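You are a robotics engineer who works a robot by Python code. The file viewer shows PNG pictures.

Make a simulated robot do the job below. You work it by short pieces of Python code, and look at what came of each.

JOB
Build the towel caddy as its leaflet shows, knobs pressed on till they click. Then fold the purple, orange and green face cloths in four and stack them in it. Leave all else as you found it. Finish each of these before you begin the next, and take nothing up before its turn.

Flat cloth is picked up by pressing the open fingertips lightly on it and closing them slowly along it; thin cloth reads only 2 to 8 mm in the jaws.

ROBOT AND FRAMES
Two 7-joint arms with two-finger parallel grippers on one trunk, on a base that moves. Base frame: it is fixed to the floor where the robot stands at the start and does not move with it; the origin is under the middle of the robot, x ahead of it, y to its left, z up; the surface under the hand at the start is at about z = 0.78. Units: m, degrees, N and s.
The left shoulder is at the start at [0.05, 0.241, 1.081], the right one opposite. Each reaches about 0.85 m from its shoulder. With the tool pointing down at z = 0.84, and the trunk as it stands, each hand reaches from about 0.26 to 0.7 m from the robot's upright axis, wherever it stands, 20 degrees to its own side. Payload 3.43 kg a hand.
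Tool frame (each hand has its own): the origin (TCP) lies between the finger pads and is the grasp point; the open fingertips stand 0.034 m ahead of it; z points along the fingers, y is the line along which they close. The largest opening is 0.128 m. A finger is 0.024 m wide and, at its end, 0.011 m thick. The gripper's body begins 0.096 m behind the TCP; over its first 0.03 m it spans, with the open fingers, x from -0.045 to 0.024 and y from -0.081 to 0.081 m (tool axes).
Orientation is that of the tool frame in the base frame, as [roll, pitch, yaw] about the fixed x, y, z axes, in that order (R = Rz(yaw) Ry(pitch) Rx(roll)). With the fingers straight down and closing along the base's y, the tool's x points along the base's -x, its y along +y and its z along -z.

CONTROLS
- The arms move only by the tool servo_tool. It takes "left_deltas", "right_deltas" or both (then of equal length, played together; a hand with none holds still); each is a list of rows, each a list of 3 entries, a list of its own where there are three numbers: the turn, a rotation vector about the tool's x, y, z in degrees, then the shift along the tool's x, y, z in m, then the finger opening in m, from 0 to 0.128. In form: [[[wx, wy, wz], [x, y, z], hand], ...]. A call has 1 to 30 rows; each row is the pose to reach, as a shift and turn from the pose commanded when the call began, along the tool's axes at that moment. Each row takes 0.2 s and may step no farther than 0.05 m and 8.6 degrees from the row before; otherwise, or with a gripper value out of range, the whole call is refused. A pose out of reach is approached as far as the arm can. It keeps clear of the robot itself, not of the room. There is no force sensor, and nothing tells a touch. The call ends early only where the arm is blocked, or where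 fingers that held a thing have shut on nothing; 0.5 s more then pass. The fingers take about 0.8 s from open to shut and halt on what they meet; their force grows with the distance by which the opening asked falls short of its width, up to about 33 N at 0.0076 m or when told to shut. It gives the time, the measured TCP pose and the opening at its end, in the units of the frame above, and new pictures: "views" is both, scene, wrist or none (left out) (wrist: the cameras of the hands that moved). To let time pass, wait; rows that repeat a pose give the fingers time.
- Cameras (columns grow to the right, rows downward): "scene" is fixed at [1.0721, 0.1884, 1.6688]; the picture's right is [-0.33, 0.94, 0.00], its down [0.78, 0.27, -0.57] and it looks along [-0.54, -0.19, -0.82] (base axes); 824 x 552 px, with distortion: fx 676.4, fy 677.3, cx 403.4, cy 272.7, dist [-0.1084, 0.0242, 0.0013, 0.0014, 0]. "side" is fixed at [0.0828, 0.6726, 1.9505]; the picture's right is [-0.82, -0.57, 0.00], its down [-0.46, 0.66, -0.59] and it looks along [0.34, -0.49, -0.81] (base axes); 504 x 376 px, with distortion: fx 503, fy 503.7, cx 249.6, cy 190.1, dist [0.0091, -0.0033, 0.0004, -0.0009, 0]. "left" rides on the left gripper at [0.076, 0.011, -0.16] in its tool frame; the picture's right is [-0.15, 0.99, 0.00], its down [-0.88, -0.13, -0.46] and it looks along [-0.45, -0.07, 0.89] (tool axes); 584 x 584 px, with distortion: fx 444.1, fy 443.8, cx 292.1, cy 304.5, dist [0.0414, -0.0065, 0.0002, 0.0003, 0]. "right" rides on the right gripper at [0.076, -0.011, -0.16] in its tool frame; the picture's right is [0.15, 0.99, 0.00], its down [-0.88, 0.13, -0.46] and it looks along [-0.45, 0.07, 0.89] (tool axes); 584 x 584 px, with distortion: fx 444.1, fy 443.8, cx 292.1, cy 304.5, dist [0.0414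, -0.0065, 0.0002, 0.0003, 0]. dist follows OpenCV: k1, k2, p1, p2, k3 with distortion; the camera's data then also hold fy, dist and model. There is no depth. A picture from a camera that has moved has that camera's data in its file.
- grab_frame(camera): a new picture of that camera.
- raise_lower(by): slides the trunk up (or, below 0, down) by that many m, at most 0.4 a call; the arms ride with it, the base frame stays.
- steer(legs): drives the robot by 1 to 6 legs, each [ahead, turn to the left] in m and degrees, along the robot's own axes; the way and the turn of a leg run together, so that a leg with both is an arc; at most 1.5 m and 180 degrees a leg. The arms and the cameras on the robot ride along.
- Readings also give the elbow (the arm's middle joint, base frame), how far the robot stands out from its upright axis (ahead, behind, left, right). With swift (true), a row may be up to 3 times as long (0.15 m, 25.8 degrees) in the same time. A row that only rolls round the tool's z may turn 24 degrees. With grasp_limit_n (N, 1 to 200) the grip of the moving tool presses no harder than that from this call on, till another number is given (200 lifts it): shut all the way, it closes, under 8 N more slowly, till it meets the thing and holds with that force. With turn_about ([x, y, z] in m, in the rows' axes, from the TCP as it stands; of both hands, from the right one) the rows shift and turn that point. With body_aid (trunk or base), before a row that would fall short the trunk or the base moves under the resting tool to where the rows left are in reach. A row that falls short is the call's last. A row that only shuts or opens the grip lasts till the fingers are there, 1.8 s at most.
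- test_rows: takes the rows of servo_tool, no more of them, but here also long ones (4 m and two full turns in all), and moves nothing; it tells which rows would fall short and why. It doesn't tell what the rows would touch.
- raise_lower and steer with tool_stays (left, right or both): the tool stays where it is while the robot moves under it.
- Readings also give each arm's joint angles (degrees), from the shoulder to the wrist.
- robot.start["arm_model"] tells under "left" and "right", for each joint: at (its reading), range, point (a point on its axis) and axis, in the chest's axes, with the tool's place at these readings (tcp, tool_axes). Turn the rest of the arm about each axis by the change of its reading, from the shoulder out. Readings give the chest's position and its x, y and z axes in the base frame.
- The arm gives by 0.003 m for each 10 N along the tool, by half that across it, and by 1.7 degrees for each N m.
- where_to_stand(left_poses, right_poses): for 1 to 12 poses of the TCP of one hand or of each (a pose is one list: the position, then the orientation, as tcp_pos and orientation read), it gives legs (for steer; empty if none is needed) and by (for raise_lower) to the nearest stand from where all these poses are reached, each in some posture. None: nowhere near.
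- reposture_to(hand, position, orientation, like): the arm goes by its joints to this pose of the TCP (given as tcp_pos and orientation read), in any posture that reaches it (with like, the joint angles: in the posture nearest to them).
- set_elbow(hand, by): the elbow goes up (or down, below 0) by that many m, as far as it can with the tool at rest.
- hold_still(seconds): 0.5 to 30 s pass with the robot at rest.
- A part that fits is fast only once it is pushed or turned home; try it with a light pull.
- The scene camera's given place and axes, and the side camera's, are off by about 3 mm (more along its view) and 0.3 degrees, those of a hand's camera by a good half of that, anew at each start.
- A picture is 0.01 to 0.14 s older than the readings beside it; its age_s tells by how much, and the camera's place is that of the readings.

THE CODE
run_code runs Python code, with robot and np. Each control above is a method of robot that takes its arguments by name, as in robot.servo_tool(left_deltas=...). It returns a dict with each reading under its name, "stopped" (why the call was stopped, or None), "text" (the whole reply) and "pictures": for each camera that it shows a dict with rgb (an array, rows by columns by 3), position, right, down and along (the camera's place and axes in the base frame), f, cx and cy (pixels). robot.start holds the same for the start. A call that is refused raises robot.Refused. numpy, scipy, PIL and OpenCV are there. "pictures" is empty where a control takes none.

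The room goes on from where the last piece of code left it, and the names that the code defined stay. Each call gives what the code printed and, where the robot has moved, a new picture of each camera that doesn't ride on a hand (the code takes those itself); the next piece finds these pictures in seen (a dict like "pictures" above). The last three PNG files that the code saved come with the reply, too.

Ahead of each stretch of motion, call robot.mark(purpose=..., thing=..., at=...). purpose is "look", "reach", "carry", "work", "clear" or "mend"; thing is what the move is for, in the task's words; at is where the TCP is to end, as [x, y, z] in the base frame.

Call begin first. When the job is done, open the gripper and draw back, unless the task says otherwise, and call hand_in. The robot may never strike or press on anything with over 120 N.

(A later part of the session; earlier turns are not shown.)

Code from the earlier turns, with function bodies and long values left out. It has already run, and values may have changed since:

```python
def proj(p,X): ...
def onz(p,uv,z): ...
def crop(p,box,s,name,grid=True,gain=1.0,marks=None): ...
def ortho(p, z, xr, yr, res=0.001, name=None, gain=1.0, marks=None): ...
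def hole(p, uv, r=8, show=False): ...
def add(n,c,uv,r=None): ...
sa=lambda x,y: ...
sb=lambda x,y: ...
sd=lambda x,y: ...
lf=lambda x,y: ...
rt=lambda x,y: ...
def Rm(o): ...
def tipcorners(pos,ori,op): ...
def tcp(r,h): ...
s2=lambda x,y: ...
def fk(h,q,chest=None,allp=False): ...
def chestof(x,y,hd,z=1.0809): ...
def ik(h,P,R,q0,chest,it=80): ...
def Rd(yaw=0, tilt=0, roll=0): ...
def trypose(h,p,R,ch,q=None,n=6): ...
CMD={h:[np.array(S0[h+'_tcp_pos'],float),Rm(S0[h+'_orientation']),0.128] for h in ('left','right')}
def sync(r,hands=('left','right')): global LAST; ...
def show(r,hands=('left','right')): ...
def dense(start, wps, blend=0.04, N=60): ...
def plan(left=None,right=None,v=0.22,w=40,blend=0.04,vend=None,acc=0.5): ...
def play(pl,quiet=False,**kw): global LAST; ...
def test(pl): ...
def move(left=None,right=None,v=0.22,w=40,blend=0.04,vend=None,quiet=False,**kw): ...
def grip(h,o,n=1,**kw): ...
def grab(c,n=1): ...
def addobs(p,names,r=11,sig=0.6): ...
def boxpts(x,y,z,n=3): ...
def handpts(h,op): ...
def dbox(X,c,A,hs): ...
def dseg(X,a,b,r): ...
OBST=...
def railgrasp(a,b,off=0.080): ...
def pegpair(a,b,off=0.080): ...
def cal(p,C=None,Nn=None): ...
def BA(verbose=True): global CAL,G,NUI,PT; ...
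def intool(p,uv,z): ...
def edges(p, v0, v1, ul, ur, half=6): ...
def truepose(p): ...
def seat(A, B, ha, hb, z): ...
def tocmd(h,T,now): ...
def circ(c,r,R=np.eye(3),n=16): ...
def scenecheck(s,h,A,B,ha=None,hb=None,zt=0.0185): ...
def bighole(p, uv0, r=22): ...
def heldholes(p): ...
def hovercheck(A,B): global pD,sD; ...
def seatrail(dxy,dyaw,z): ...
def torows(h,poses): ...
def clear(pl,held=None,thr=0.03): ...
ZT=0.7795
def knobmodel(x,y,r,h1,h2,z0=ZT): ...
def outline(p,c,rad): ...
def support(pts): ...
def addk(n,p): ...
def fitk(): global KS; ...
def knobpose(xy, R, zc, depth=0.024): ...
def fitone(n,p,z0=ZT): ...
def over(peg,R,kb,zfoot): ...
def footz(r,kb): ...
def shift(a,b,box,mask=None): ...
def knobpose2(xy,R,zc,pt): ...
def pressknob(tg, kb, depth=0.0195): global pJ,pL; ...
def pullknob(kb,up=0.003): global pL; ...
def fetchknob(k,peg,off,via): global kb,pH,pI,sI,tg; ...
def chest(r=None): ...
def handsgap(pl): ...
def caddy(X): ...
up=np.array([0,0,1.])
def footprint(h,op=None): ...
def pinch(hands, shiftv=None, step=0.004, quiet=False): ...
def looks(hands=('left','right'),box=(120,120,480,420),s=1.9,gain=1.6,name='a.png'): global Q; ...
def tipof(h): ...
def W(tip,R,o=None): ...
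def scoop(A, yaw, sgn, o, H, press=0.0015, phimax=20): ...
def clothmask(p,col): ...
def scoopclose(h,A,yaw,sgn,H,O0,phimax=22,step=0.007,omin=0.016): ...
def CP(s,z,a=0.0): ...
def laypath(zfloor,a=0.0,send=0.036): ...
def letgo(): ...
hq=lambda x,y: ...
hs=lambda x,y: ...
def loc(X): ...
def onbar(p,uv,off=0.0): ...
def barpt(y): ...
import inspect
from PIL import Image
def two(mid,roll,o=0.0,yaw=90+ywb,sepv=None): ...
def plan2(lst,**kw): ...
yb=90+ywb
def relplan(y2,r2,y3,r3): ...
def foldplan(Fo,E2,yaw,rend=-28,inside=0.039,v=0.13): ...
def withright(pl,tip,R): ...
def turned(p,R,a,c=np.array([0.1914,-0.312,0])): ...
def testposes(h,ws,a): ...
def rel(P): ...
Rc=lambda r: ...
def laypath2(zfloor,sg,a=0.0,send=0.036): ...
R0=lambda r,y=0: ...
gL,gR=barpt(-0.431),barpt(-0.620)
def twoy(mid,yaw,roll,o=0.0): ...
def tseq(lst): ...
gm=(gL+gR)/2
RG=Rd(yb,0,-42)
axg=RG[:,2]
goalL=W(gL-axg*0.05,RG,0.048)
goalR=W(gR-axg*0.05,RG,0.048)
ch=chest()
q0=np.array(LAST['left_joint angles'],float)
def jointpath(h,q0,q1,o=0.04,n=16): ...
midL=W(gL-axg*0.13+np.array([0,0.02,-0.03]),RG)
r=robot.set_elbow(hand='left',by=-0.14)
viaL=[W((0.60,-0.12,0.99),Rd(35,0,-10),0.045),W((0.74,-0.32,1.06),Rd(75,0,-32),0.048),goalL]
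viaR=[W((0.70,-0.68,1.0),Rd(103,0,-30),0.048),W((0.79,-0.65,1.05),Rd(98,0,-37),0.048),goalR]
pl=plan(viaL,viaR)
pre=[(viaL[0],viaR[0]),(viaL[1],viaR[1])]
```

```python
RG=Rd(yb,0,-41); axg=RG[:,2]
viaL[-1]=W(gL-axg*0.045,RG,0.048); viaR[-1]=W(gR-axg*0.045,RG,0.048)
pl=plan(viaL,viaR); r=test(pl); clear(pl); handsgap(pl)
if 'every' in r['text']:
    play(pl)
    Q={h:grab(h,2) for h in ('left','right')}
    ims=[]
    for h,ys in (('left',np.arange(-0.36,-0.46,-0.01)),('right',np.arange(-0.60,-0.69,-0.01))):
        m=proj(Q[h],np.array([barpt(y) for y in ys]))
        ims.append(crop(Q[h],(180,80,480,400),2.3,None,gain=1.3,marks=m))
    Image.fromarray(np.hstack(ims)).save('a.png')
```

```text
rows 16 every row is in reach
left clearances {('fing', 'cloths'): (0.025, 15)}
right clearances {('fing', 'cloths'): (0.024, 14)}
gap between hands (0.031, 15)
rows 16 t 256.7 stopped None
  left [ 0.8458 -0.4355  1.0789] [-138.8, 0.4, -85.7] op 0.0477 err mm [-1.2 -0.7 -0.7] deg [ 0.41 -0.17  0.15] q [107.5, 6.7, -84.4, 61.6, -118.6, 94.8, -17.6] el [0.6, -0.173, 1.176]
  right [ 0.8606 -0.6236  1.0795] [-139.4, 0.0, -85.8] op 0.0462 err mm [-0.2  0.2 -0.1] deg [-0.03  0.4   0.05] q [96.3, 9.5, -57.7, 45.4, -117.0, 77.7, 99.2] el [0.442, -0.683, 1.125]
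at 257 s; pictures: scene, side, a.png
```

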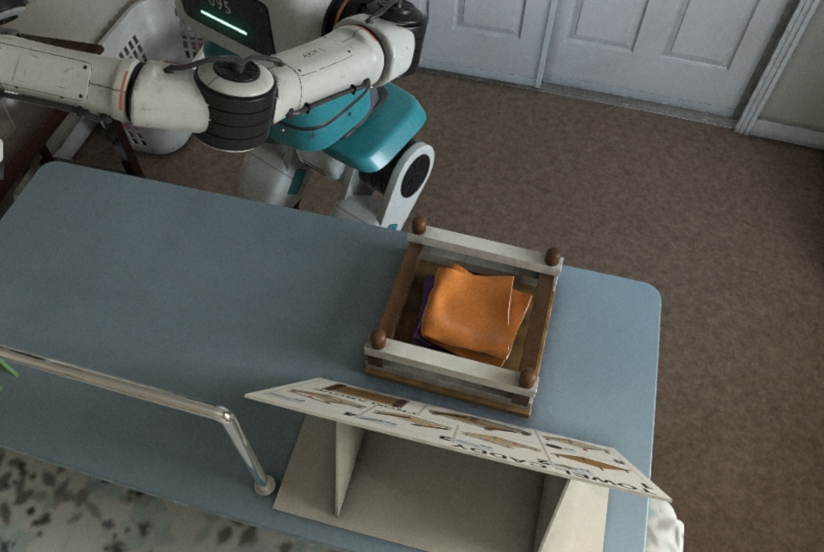

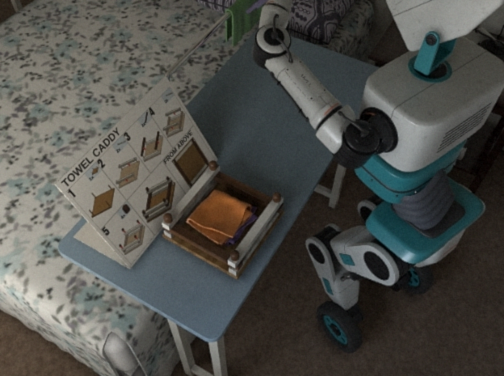

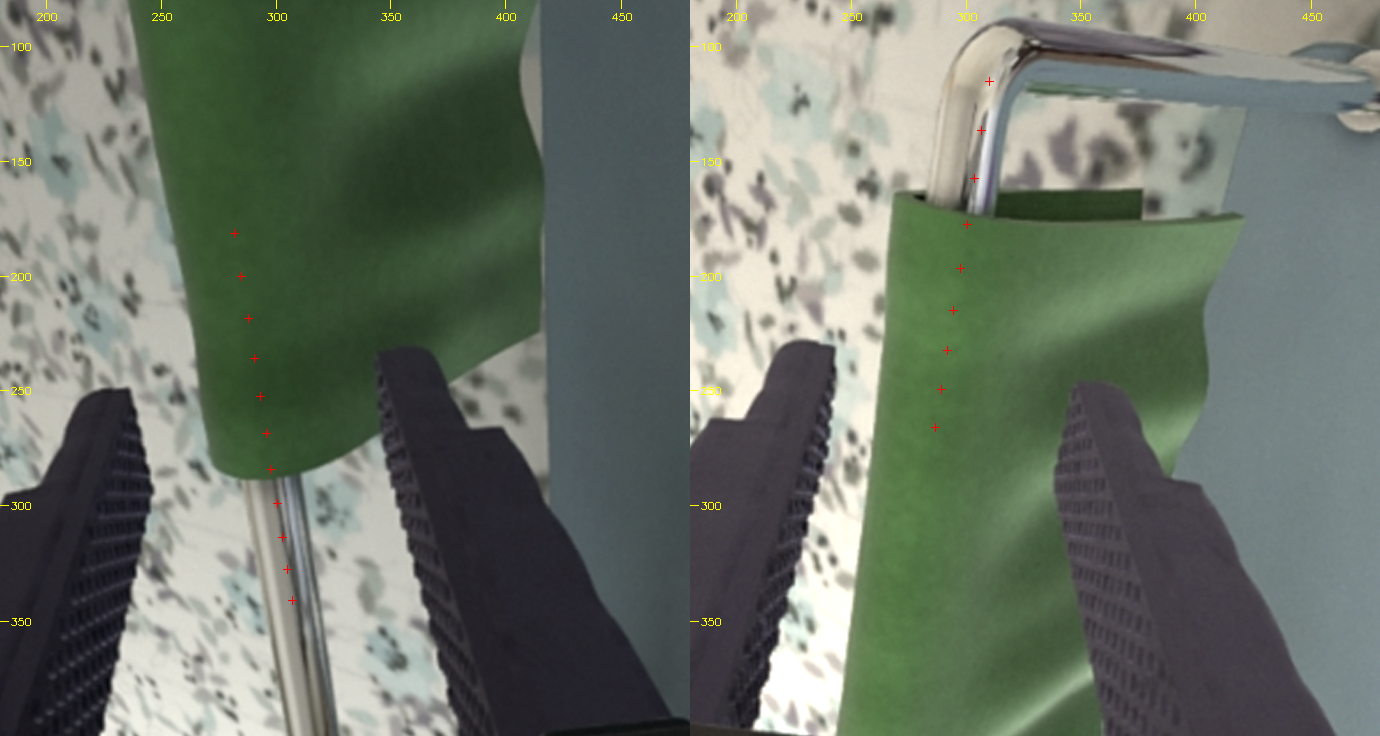

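```python
pl=plan(left=[W(gL+axg*0.005,RG,0.046)],right=[W(gR+axg*0.005,RG,0.046)],v=0.09); r=test(pl)
if 'every' in r['text']:
    play(pl)
    r=grip(['left','right'],0.0,1,grasp_limit_n=8)
    if 0.018<r['left_opening']<0.026 and 0.018<r['right_opening']<0.026:
        robot.mark(purpose='carry',thing='green face cloth',at=[0.77,-0.34,0.954])
        play({h:[(CMD[h][0]-axg*d,RG,0.0) for d in (0.003,0.0065,0.010,0.013,0.016,0.019,0.022,0.025,0.028)] for h in ('left','right')})
    looks(box=(150,120,450,420),s=2.3,gain=1.5)
```

```text
rows 4 every row is in reach
rows 4 t 257.9 stopped None
  left [ 0.8784 -0.433   1.0417] [-138.7, 0.4, -85.9] op 0.0477 err mm [-1.4 -0.6 -0.2] deg [ 0.42 -0.27 -0.05] q [103.7, 6.5, -86.4, 57.0, -120.7, 88.9, -19.7] el [0.605, -0.176, 1.155]
  right [ 0.8935 -0.6216  1.0422] [-139.3, 0.0, -85.8] op 0.0462 err mm [ 0.  -0.2  0.3] deg [-0.02  0.3   0.05] q [95.8, 2.5, -58.3, 30.5, -117.1, 70.1, 92.4] el [0.457, -0.648, 1.123]
rows 1 t 260.0 stopped None
  left [ 0.88   -0.4327  1.0425] [-138.5, 0.1, -85.8] op 0.0219 err mm [ 0.2 -0.3  0.6] deg [ 0.14 -0.49  0.05] q [103.7, 6.6, -86.4, 57.0, -120.9, 88.7, -19.6] el [0.605, -0.176, 1.156]
  right [ 0.8941 -0.6215  1.0425] [-138.9, -0.1, -85.8] op 0.0222 err mm [ 0.6 -0.1  0.6] deg [-0.09 -0.11  0.05] q [95.5, 3.1, -58.4, 31.8, -117.3, 69.9, 93.0] el [0.456, -0.651, 1.121]
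rows 9 t 262.7 stopped None
  left [ 0.8608 -0.4337  1.0624] [-138.8, 0.0, -85.9] op 0.0093 err mm [-0.6  0.  -0.6] deg [ 0.01 -0.2  -0.05] q [105.8, 7.2, -85.3, 60.2, -119.4, 92.0, -18.3] el [0.603, -0.172, 1.167]
  right [ 0.875  -0.6223  1.0622] [-139.0, 0.0, -85.9] op 0.006 err mm [-0.2  0.4 -0.8] deg [-0.   -0.   -0.05] q [95.5, 7.5, -58.4, 41.2, -117.3, 74.2, 97.6] el [0.448, -0.673, 1.121]
at 263 s; pictures: scene, side, a.png
```

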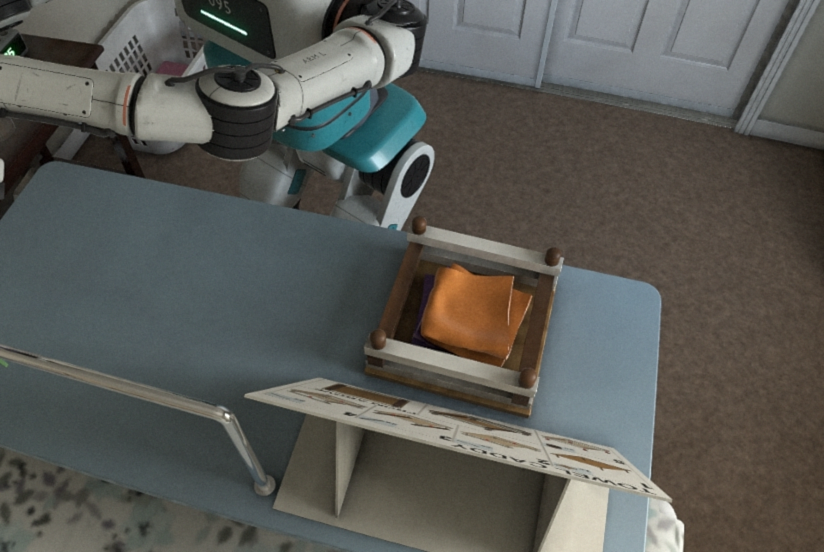

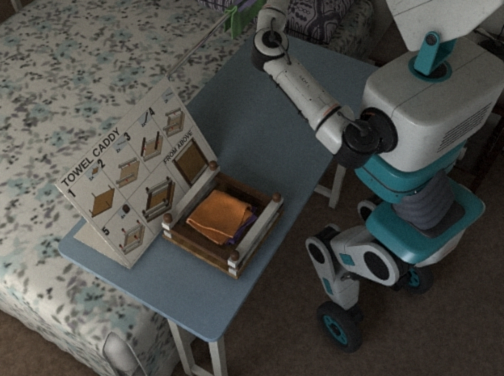

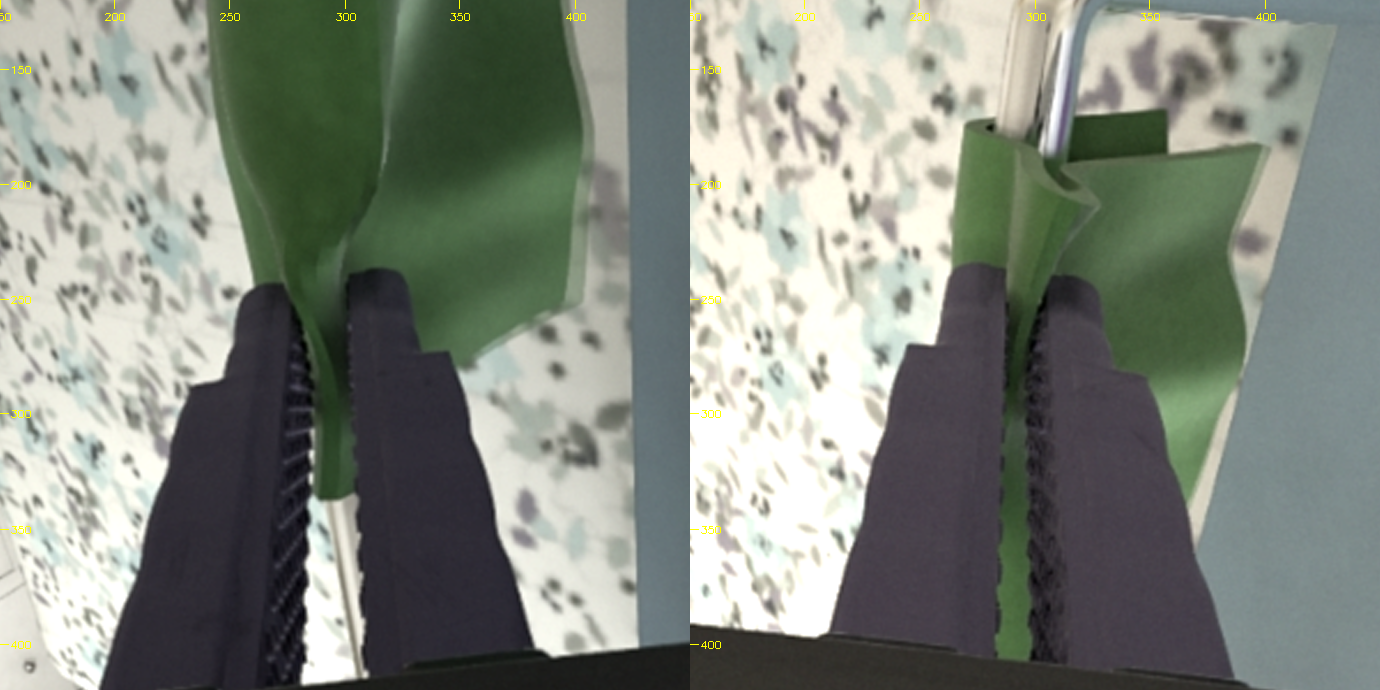

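```python
yw=80; e2=np.array([np.cos(np.radians(yw)),np.sin(np.radians(yw)),0]); e1=np.array([e2[1],-e2[0],0]); m=np.array([0.672,-0.322,0])
lst=[twoy((0.835,-0.505,1.075),93,-42),twoy((0.775,-0.43,1.05),87,-38),twoy(m+e1*0.128+up*0.93,yw,-32),twoy(m+e1*0.10+up*0.876,yw,-33),twoy(m+e1*0.04+up*0.826,yw,-35),twoy(m+up*0.799,yw,-38)]
pl=plan([w[0] for w in lst],[w[1] for w in lst],v=[0.13,0.15,0.14,0.09,0.1,0.1],blend=0.03); r=test(pl); clear(pl); handsgap(pl)
if 'every' in r['text']:
    robot.mark(purpose='work',thing='green face cloth (first fold)',at=[float(v) for v in (lst[-1][0][0]+lst[-1][1][0])/2])
    grip(['left','right'],0.0,1,grasp_limit_n=200)
    play(pl)
    looks(box=(0,0,584,440),s=1.2,gain=1.4)
    Sc=grab('scene',3); ortho(Sc,ZT+0.008,(0.58,0.85),(-0.52,-0.13),0.0004,'o.png',gain=1.4)
```

```text
rows 22 every row is in reach
left clearances {('fing', 'cloths'): (0.0, 0), ('fing', 'posts'): (0.013, 0), ('fing', 'table'): (0.011, 21)}
right clearances {('fing', 'cloths'): (0.0, 0), ('fing', 'posts'): (0.013, 0), ('fing', 'table'): (0.011, 21)}
gap between hands (0.03, 3)
rows 1 t 264.6 stopped None
  left [ 0.8608 -0.4337  1.0624] [-138.8, 0.0, -86.0] op 0.0054 err mm [-0.6  0.  -0.6] deg [ 0.01 -0.2  -0.15] q [105.8, 7.2, -85.3, 60.3, -119.4, 91.9, -18.3] el [0.603, -0.172, 1.167]
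  right [ 0.875  -0.6224  1.0622] [-139.0, 0.0, -85.9] op 0.0048 err mm [-0.2  0.3 -0.8] deg [-0.   -0.   -0.05] q [95.5, 7.5, -58.4, 41.2, -117.3, 74.2, 97.6] el [0.448, -0.673, 1.121]
rows 22 t 269.5 stopped None
  left [ 0.668  -0.2248  0.8251] [-141.8, 0.0, -99.9] op 0.0054 err mm [ 0.2  0.3 -0.7] deg [-0.03 -0.2   0.1 ] q [77.6, 60.3, -94.6, 140.5, -144.1, 85.7, 2.6] el [0.554, 0.098, 1.042]
  right [ 0.6344 -0.412   0.8263] [-142.1, 0.2, -100.0] op 0.0048 err mm [-0.5 -0.3  0.5] deg [0.21 0.06 0.  ] q [65.8, 9.7, -81.6, 111.9, -149.5, 99.4, 172.5] el [0.422, -0.674, 0.956]
at 269 s; pictures: scene, side, a.png, o.png
```

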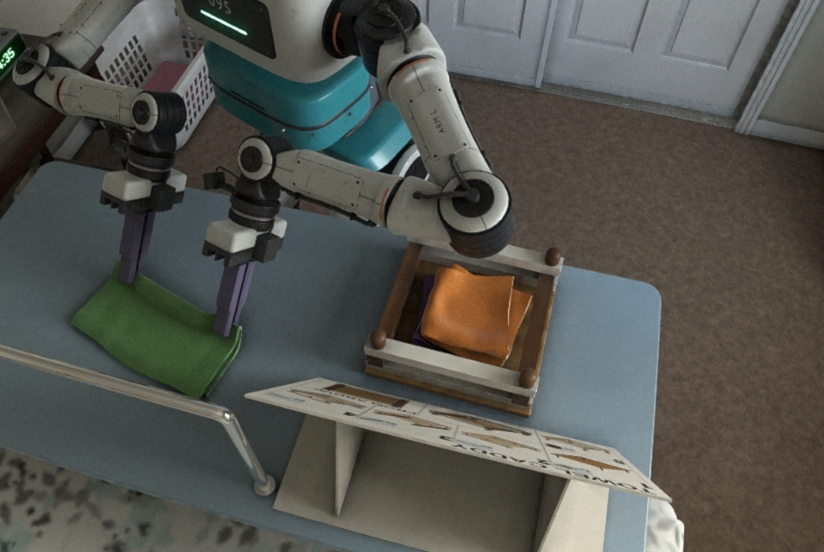

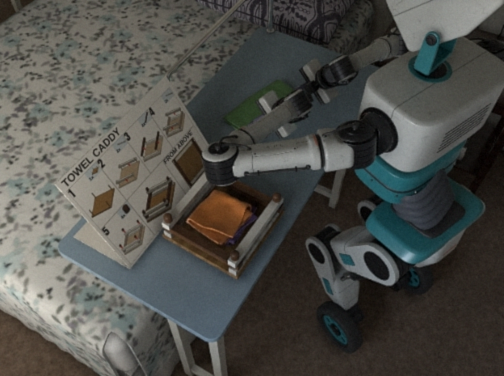

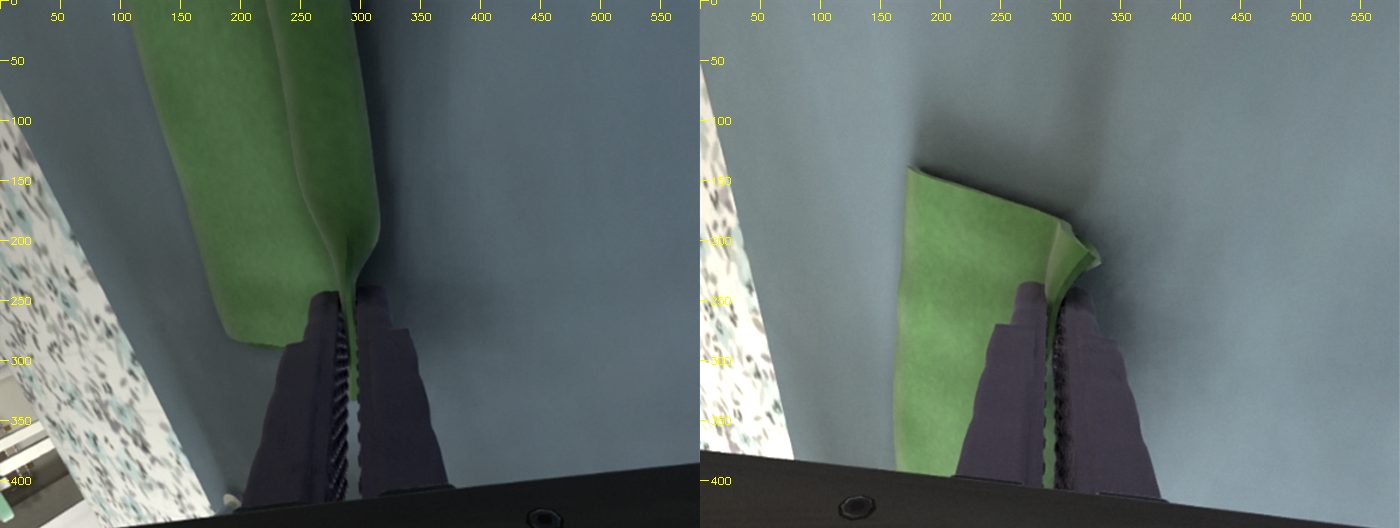

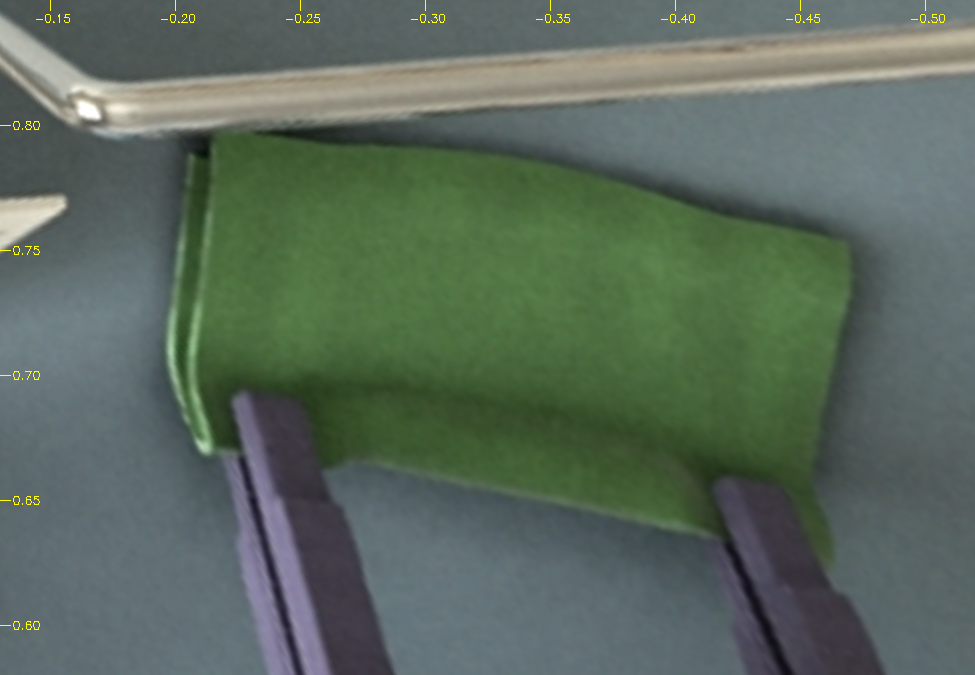

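```python
tl,tr=tipof('left'),tipof('right')
L=[W(tl-e1*0.02+up*0.026,Rd(yw,0,-35),0.03),W((0.685,-0.22,0.872),Rd(112,0,-14),0.04),W((0.73,-0.218,0.85),Rd(172,0,14),0.05)]
Rr=[W(tr-e1*0.02+up*0.026,Rd(yw+7,0,-33),0.03),W((0.63,-0.52,0.89),Rd(100,0,-28),0.04),W((0.62,-0.73,0.97),Rd(105,0,-22),0.048)]
pl=plan(L,Rr,v=[0.08,0.2,0.22],w=40,blend=0.02)
for h in pl: pl[h]=[(p,R,max(o,0.02)) for p,R,o in pl[h]]
r=test(pl); clear(pl,thr=0.06); handsgap(pl)
if 'every' in r['text']:
    robot.mark(purpose='clear',thing='green face cloth',at=[float(v) for v in L[-1][0]])
    grip(['left','right'],0.02,1,quiet=True); play(pl)
    Sc=grab('scene',3); ortho(Sc,ZT+0.008,(0.58,0.85),(-0.52,-0.13),0.0004,'o.png',gain=1.4)
    looks(hands=('left',),box=(0,0,584,440),s=1.7,gain=1.5)
```

```text
rows 17 every row is in reach
left clearances {('fing', 'table'): (0.009, 0), ('body', 'leaf'): (0.055, 16), ('cam', 'cloths'): (0.013, 16), ('cam', 'posts'): (0.026, 16)}
right clearances {('fing', 'table'): (0.009, 0)}
gap between hands (0.037, 0)
rows 17 t 274.3 stopped None
  left [ 0.731  -0.2098  0.883 ] [166.4, 0.0, -8.1] op 0.0492 err mm [-0.1  0.1  0. ] deg [ 0.4  -0.06 -0.1 ] q [81.3, 57.4, -72.6, 98.1, -84.5, 90.2, 50.7] el [0.566, 0.085, 1.058]
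  right [ 0.6072 -0.7333  1.0017] [-157.8, 0.2, -74.9] op 0.0468 err mm [-0.5 -0.   0.2] deg [ 0.25 -0.14  0.1 ] q [80.3, 51.9, -49.9, 96.8, -95.8, 100.9, 97.5] el [0.282, -0.841, 1.058]
at 274 s; pictures: scene, side, o.png, a.png
```

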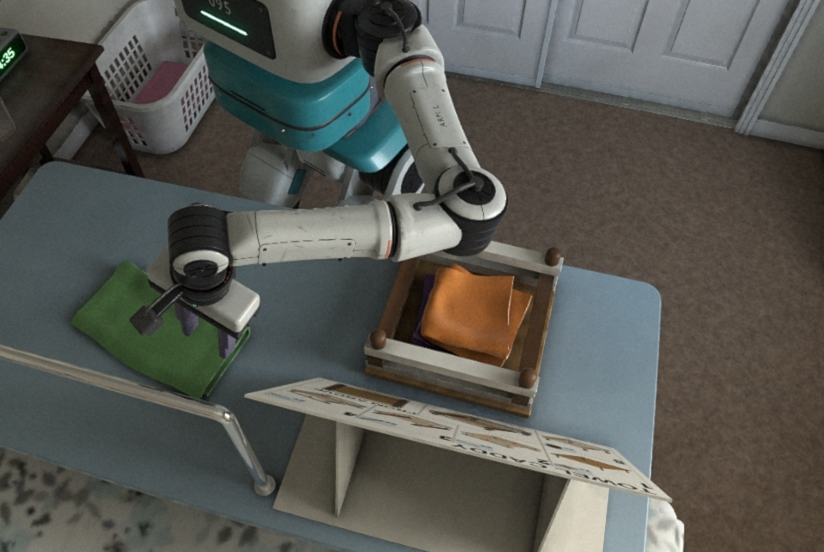

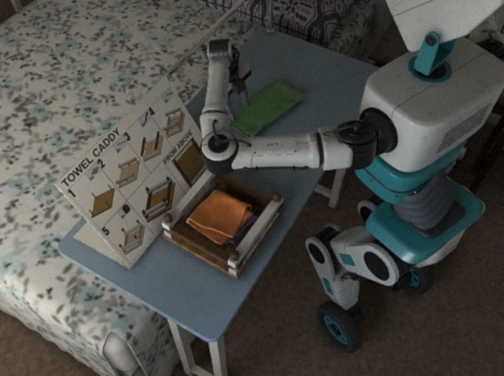

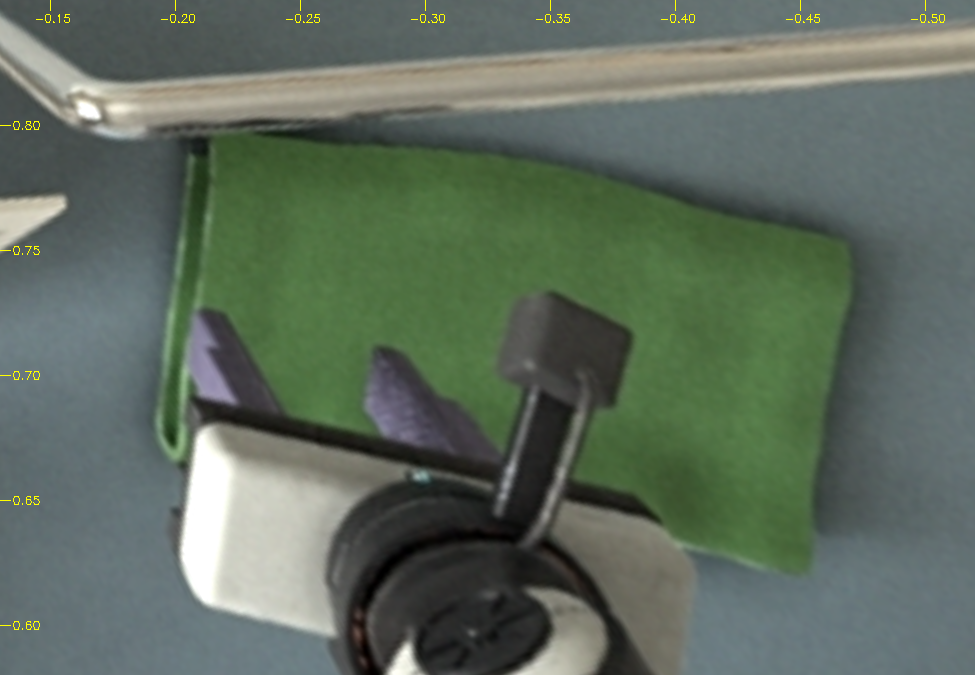

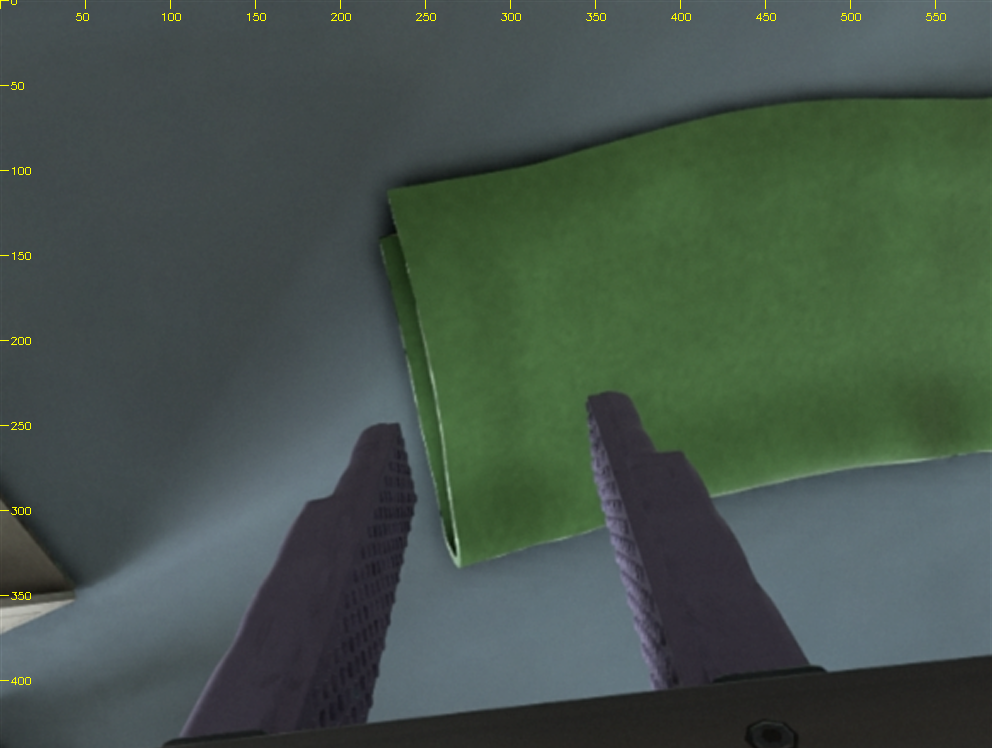

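```python
q=Q['left']
crop(Sc,(60,250,270,410),4.8,'b.png',gain=1.6)
print('lower far-left',onz(q,(223,140),ZT+0.004),'upper far-left',onz(q,(228,112),ZT+0.009),'spine left',onz(q,(270,333),ZT+0.016))
print('mid lower',onz(q,(244,235),ZT+0.004),'mid upper',onz(q,(254,235),ZT+0.010))
print('scene far-left',onz(Sc,(200.5,398.5),ZT+0.009),'far-right',onz(Sc,(70.5,323),ZT+0.008),'spine right',onz(Sc,(124,262),ZT+0.016))
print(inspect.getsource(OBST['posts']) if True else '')
```

```text
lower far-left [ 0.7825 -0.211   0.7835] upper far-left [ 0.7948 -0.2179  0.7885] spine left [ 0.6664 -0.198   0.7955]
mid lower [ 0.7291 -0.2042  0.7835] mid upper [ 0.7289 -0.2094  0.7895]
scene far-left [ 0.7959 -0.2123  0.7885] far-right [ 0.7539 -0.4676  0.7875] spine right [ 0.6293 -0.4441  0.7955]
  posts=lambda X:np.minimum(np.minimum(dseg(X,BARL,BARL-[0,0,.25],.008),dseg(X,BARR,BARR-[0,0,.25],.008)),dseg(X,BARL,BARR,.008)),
at 274 s; pictures: b.png
```

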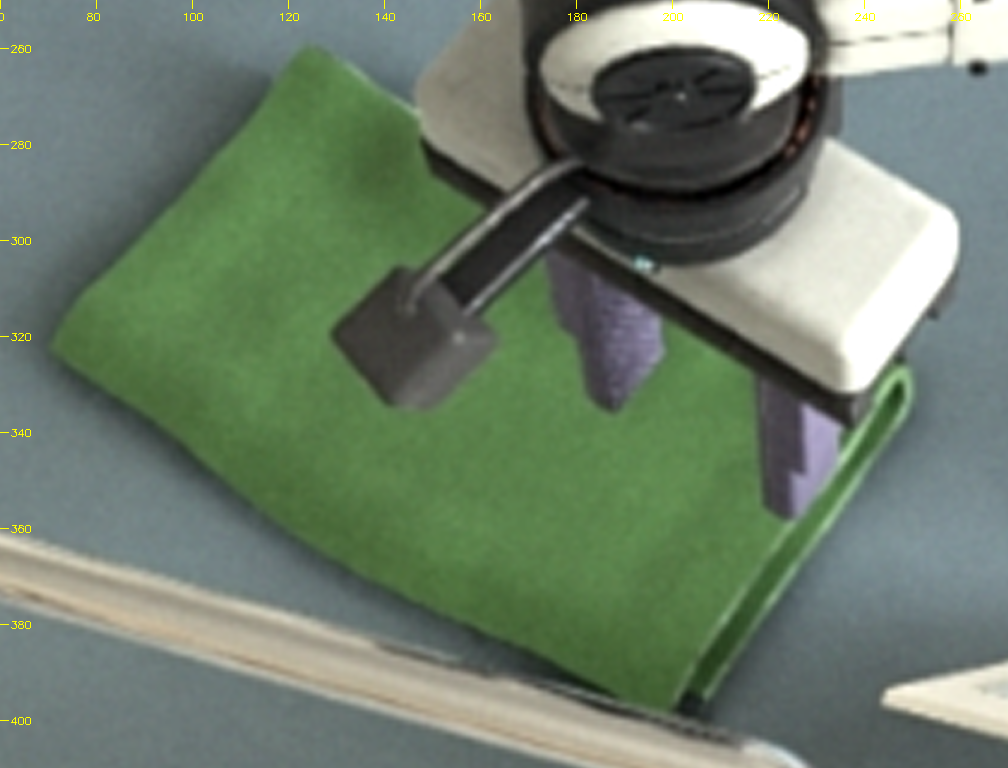

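```python
OBST['cloths_old']=OBST.pop('cloths') if 'cloths' in OBST else OBST['cloths_old']; OBST.pop('cloths_old')
yo=-9.0; E1=np.array([np.cos(np.radians(yo)),np.sin(np.radians(yo)),0]); E2=np.array([-E1[1],E1[0],0])
Eo=np.array([0.731,-0.2045,0]); Fo=np.array([0.690,-0.4585,0]); A=Eo-E2*0.042; yawo=180+yo
p,R,o=scoop(A,yawo,1,0.05,0.009,press=0.001)
pl=plan(left=[(p+up*0.018,R,o),(p,R,o)],v=[0.12,0.05],blend=0.01); r=test(pl); c=clear(pl,thr=0.06)
if 'every' in r['text'] and c>0.015:
    robot.mark(purpose='reach',thing='green face cloth (left edge)',at=[float(v) for v in p])
    play(pl)
    q=grab('left',1); crop(q,(120,60,480,420),2.0,'c.png',gain=1.6)
    robot.mark(purpose='work',thing='green face cloth (second fold)',at=[float(v) for v in W(np.r_[(Fo+E2*0.04)[:2],ZT+0.027],Rd(yawo,0,-28))[0]])
    scoopclose('left',A,yawo,1,0.009,0.05)
    looks(hands=('left',),box=(120,60,480,420),s=2.4,gain=1.6)
    Sc=grab('scene',3); crop(Sc,(130,290,280,420),6,'b.png',gain=1.6)
```

```text
rows 5 every row is in reach
left clearances {('fing', 'table'): (-0.002, 4), ('body', 'leaf'): (0.056, 0), ('cam', 'posts'): (0.025, 0)}
rows 5 t 275.8 stopped None
  left [ 0.7292 -0.2164  0.8191] [171.8, -0.1, -9.2] op 0.0492 err mm [0.1 0.3 1.7] deg [ 0.27 -0.14 -0.2 ] q [76.6, 54.0, -76.9, 98.1, -92.5, 86.7, 52.1] el [0.573, 0.07, 1.038]
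rows 7 t 282.4 stopped None
  left [ 0.7273 -0.2263  0.8175] [160.7, -0.3, -9.0] op 0.0078 err mm [-0.1  1.1  0.6] deg [ 0.12 -0.32  0.  ] q [72.0, 58.2, -73.2, 98.2, -86.2, 78.3, 46.5] el [0.557, 0.09, 1.03]
at 282 s; pictures: scene, side, c.png, a.png, b.png
```

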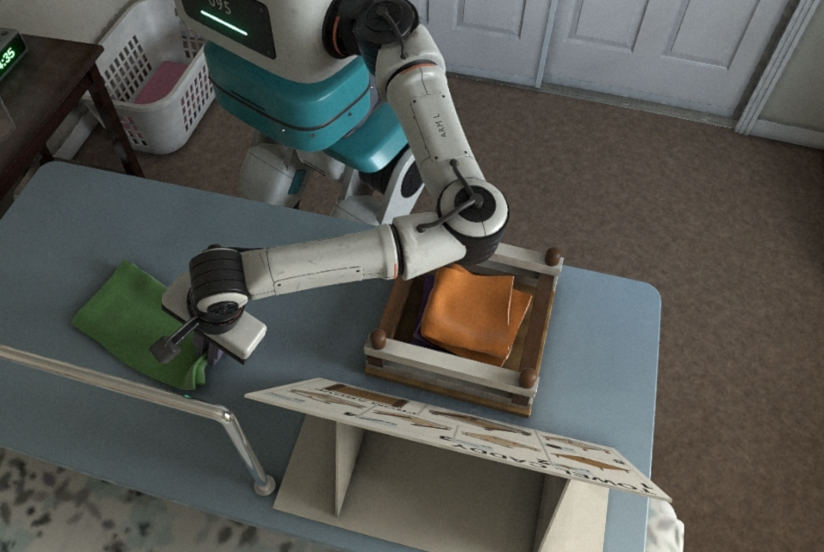

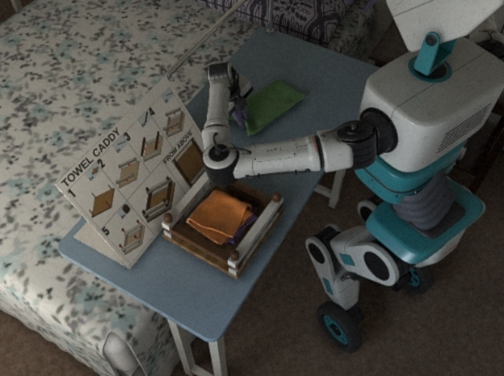

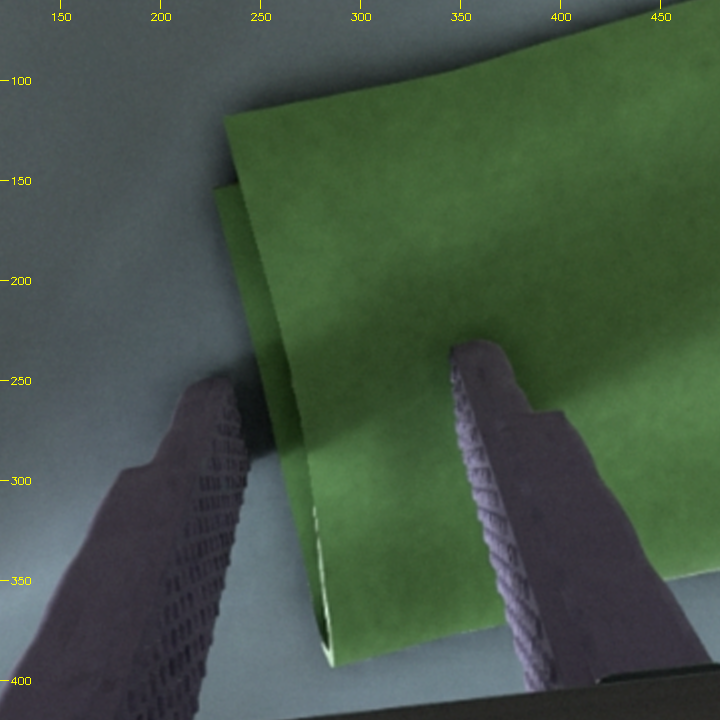

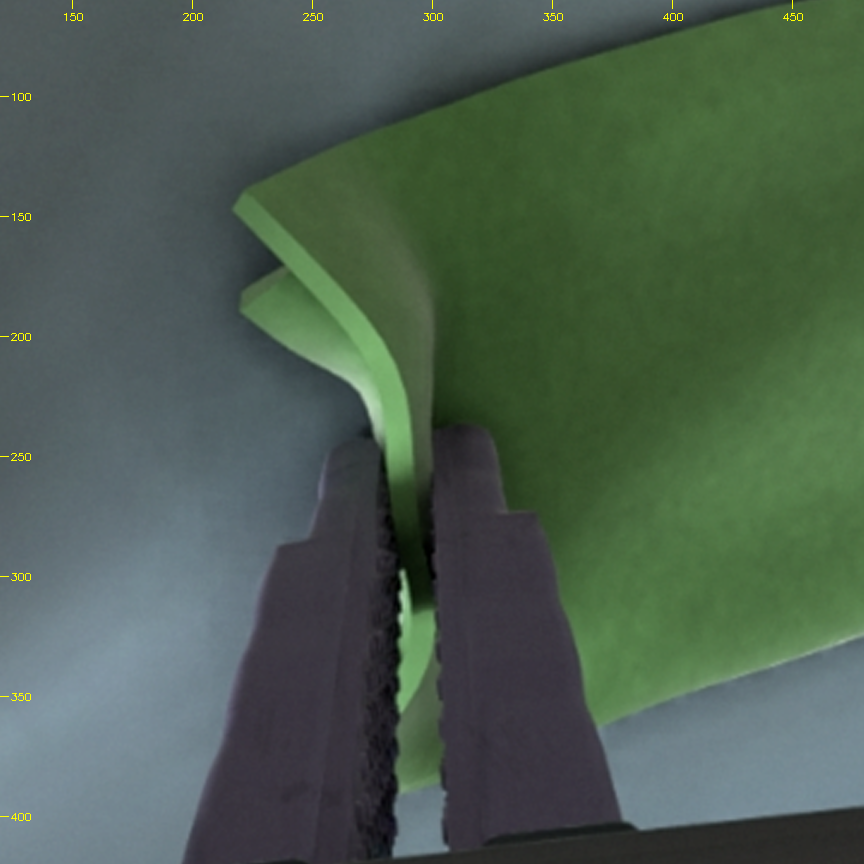

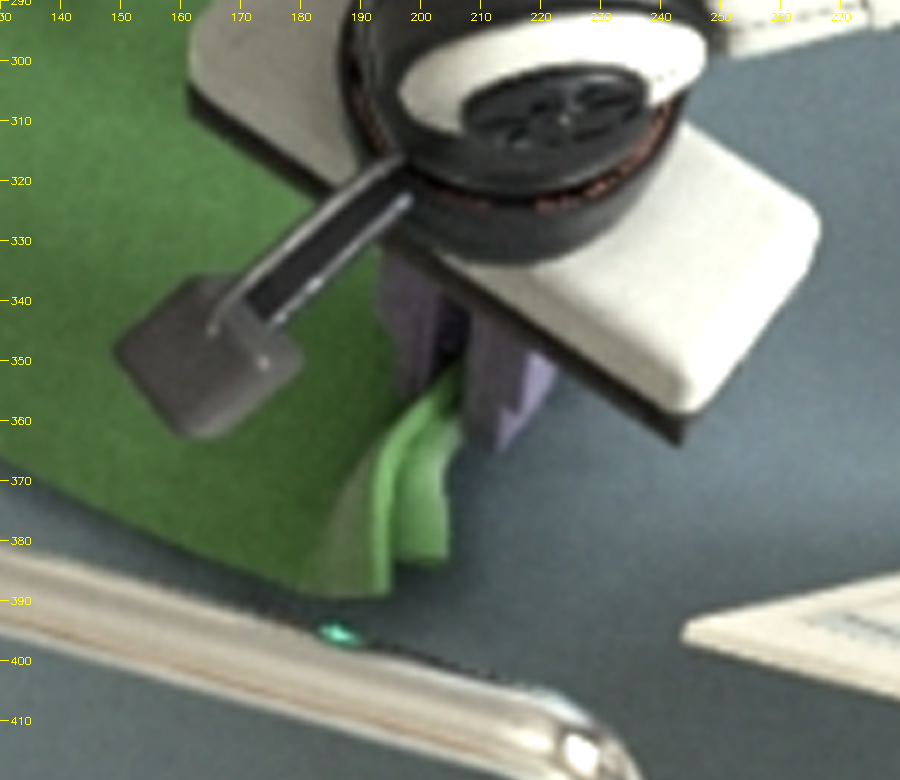

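```python
t0=tipof('left'); a0=np.r_[t0[:2],ZT]; a1=np.r_[(Fo+E2*0.040)[:2],ZT]; d=a1-a0
for rend in (-30,-27,-24,-20):
    wp=[W(a0+d*f+up*z,Rd(yawo,0,r),0.0) for f,z,r in ((0.05,0.028,17),(0.2,0.062,8),(0.5,0.086,-4),(0.8,0.066,(rend*0.65)),(1,0.027,rend))]
    t1=a1+up*0.027
    rel_=[W(t1-E2*0.012+up*0.002,Rd(yawo,0,rend+4),0.034),W(t1-E2*0.055+up*0.006,Rd(yawo,0,rend+15),0.036),W(t1-E2*0.05+up*0.055,Rd(yawo,0,rend+22),0.04),W(t1+E2*0.06+up*0.06,Rd(yawo,0,12),0.047)]
    plx=plan(left=wp+rel_,v=0.13,blend=0.015); r=test(plx)
    if 'every' in r['text']: break
print(rend); c=clear(plx,thr=0.06); g=handsgap(plx)
if 'every' in r['text'] and c>0.015 and g>0.03:
    play(plan(left=wp,v=0.12,blend=0.02))
    looks(hands=('left',),box=(100,40,500,440),s=2.1,gain=1.8)
    Sc=grab('scene',3); crop(Sc,(40,230,220,400),5.5,'b.png',gain=1.7)
```

```text
rows 20 every row is in reach
-30
left clearances {('fing', 'table'): (0.006, 0), ('body', 'leaf'): (0.048, 0), ('cam', 'posts'): (0.027, 0)}
gap between hands (0.079, 11)
rows 12 t 285.7 stopped None
  left [ 0.6932 -0.4356  0.8352] [-149.8, -0.3, -9.1] op 0.0075 err mm [-0.4  0.2 -0.7] deg [ 0.15 -0.33 -0.1 ] q [92.2, -13.3, -106.4, 43.1, -89.7, 107.2, 63.1] el [0.568, -0.275, 1.086]
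at 286 s; pictures: scene, side, a.png, b.png
```

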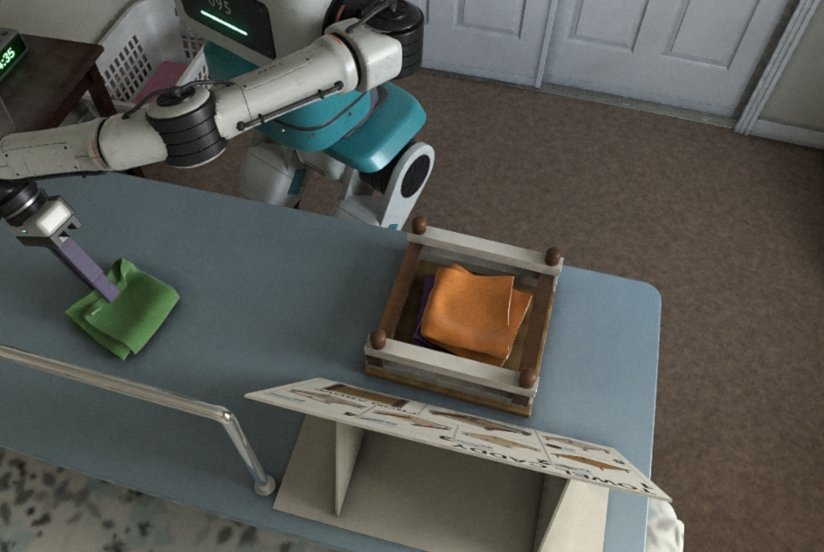

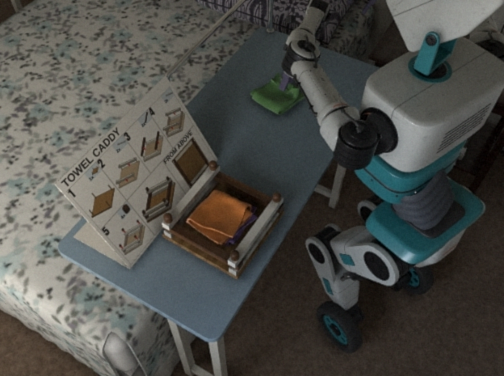

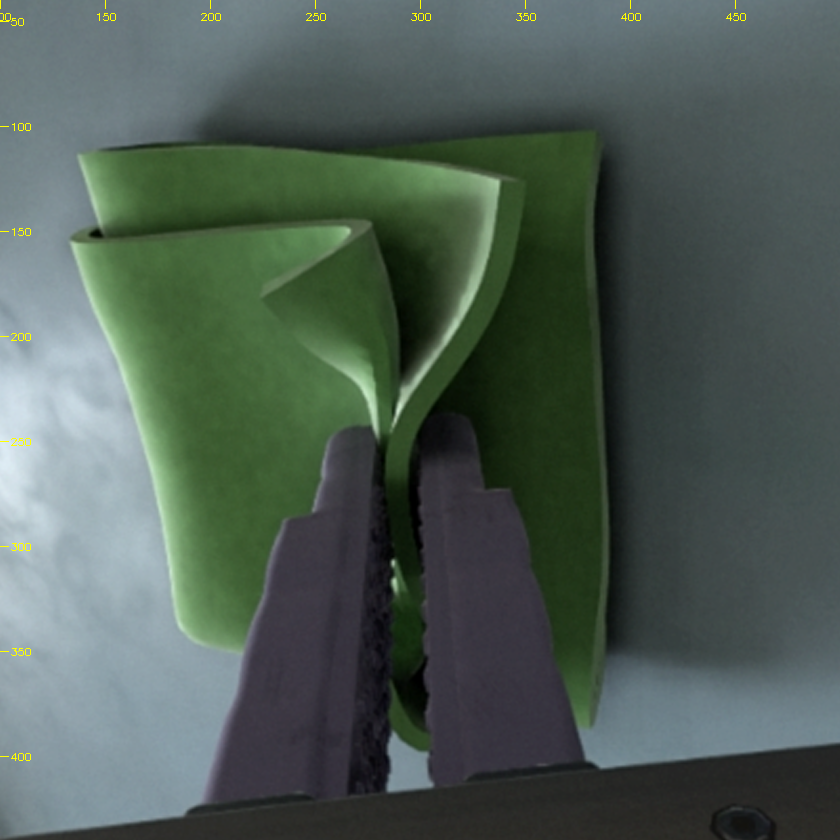

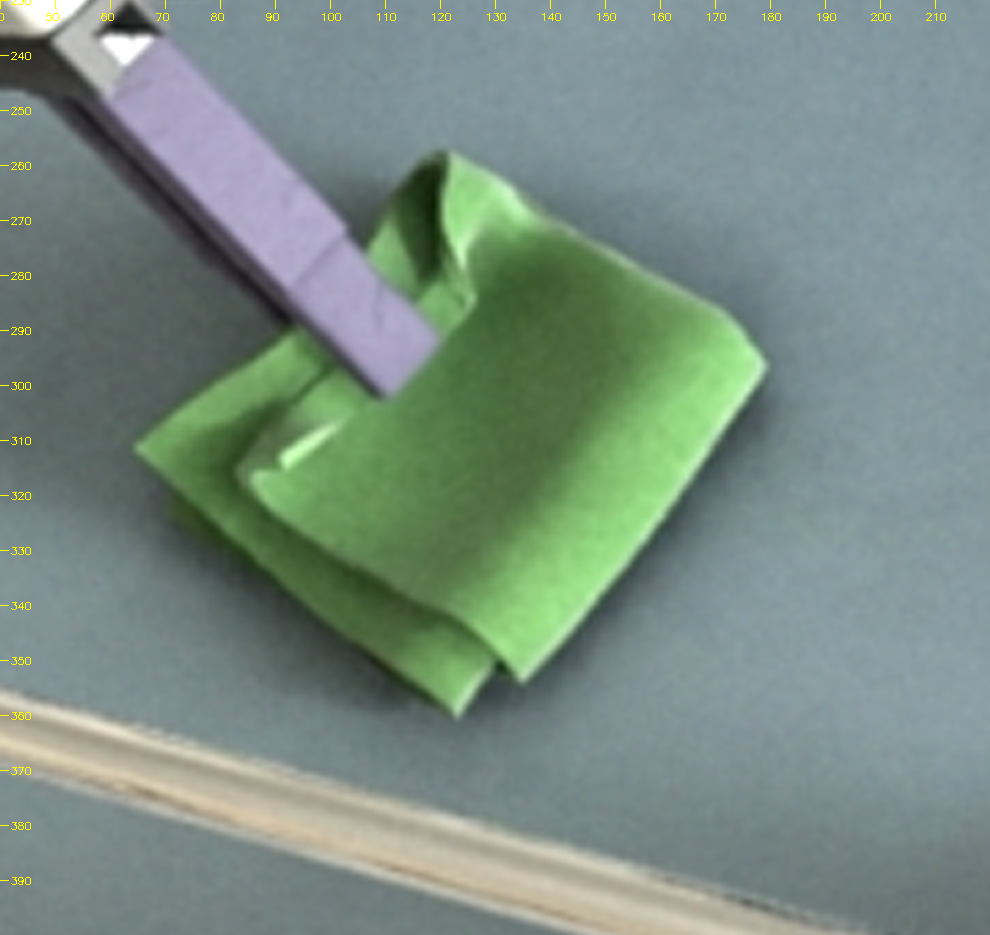

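```python
t1=tipof('left')-E2*0.004
first=W(t1,Rd(yawo,0,-29),0.0)
rel_=[W(t1-E2*0.012+up*0.002,Rd(yawo,0,-25),0.034),W(t1-E2*0.055+up*0.006,Rd(yawo,0,-14),0.036),W(t1-E2*0.05+up*0.055,Rd(yawo,0,-7),0.04),W(t1+E2*0.065+up*0.06,Rd(yawo,0,12),0.047)]
r=test(plan(left=[first]+rel_,v=0.1,blend=0.01))
if 'every' in r['text']:
    play({'left':[first,(first[0],first[1],0.0),(first[0],first[1],0.028)]},quiet=True)
    robot.mark(purpose='clear',thing='green face cloth',at=[float(v) for v in rel_[-1][0]])
    pl=plan(left=rel_,v=[0.05,0.07,0.12,0.16],blend=0.015); clear(pl,thr=0.05); play(pl)
    looks(hands=('left',),box=(100,40,584,440),s=2.0,gain=1.8)
    Sc=grab('scene',3); crop(Sc,(40,230,220,400),5.5,'b.png',gain=1.7)
    ortho(Q['left'],ZT+0.012,(0.60,0.81),(-0.51,-0.29),0.0003,'o.png',gain=1.8)
```

```text
rows 12 every row is in reach
left clearances {('fing', 'table'): (0.013, 0)}
rows 10 t 289.4 stopped None
  left [ 0.7066 -0.3516  0.8991] [168.2, 0.0, -9.0] op 0.0477 err mm [-0.3  0.2 -0.7] deg [ 0.2  -0.03  0.  ] q [94.0, 35.8, -86.5, 91.8, -81.7, 84.9, 65.6] el [0.615, -0.022, 1.099]
at 289 s; pictures: scene, side, a.png, b.png, o.png
```

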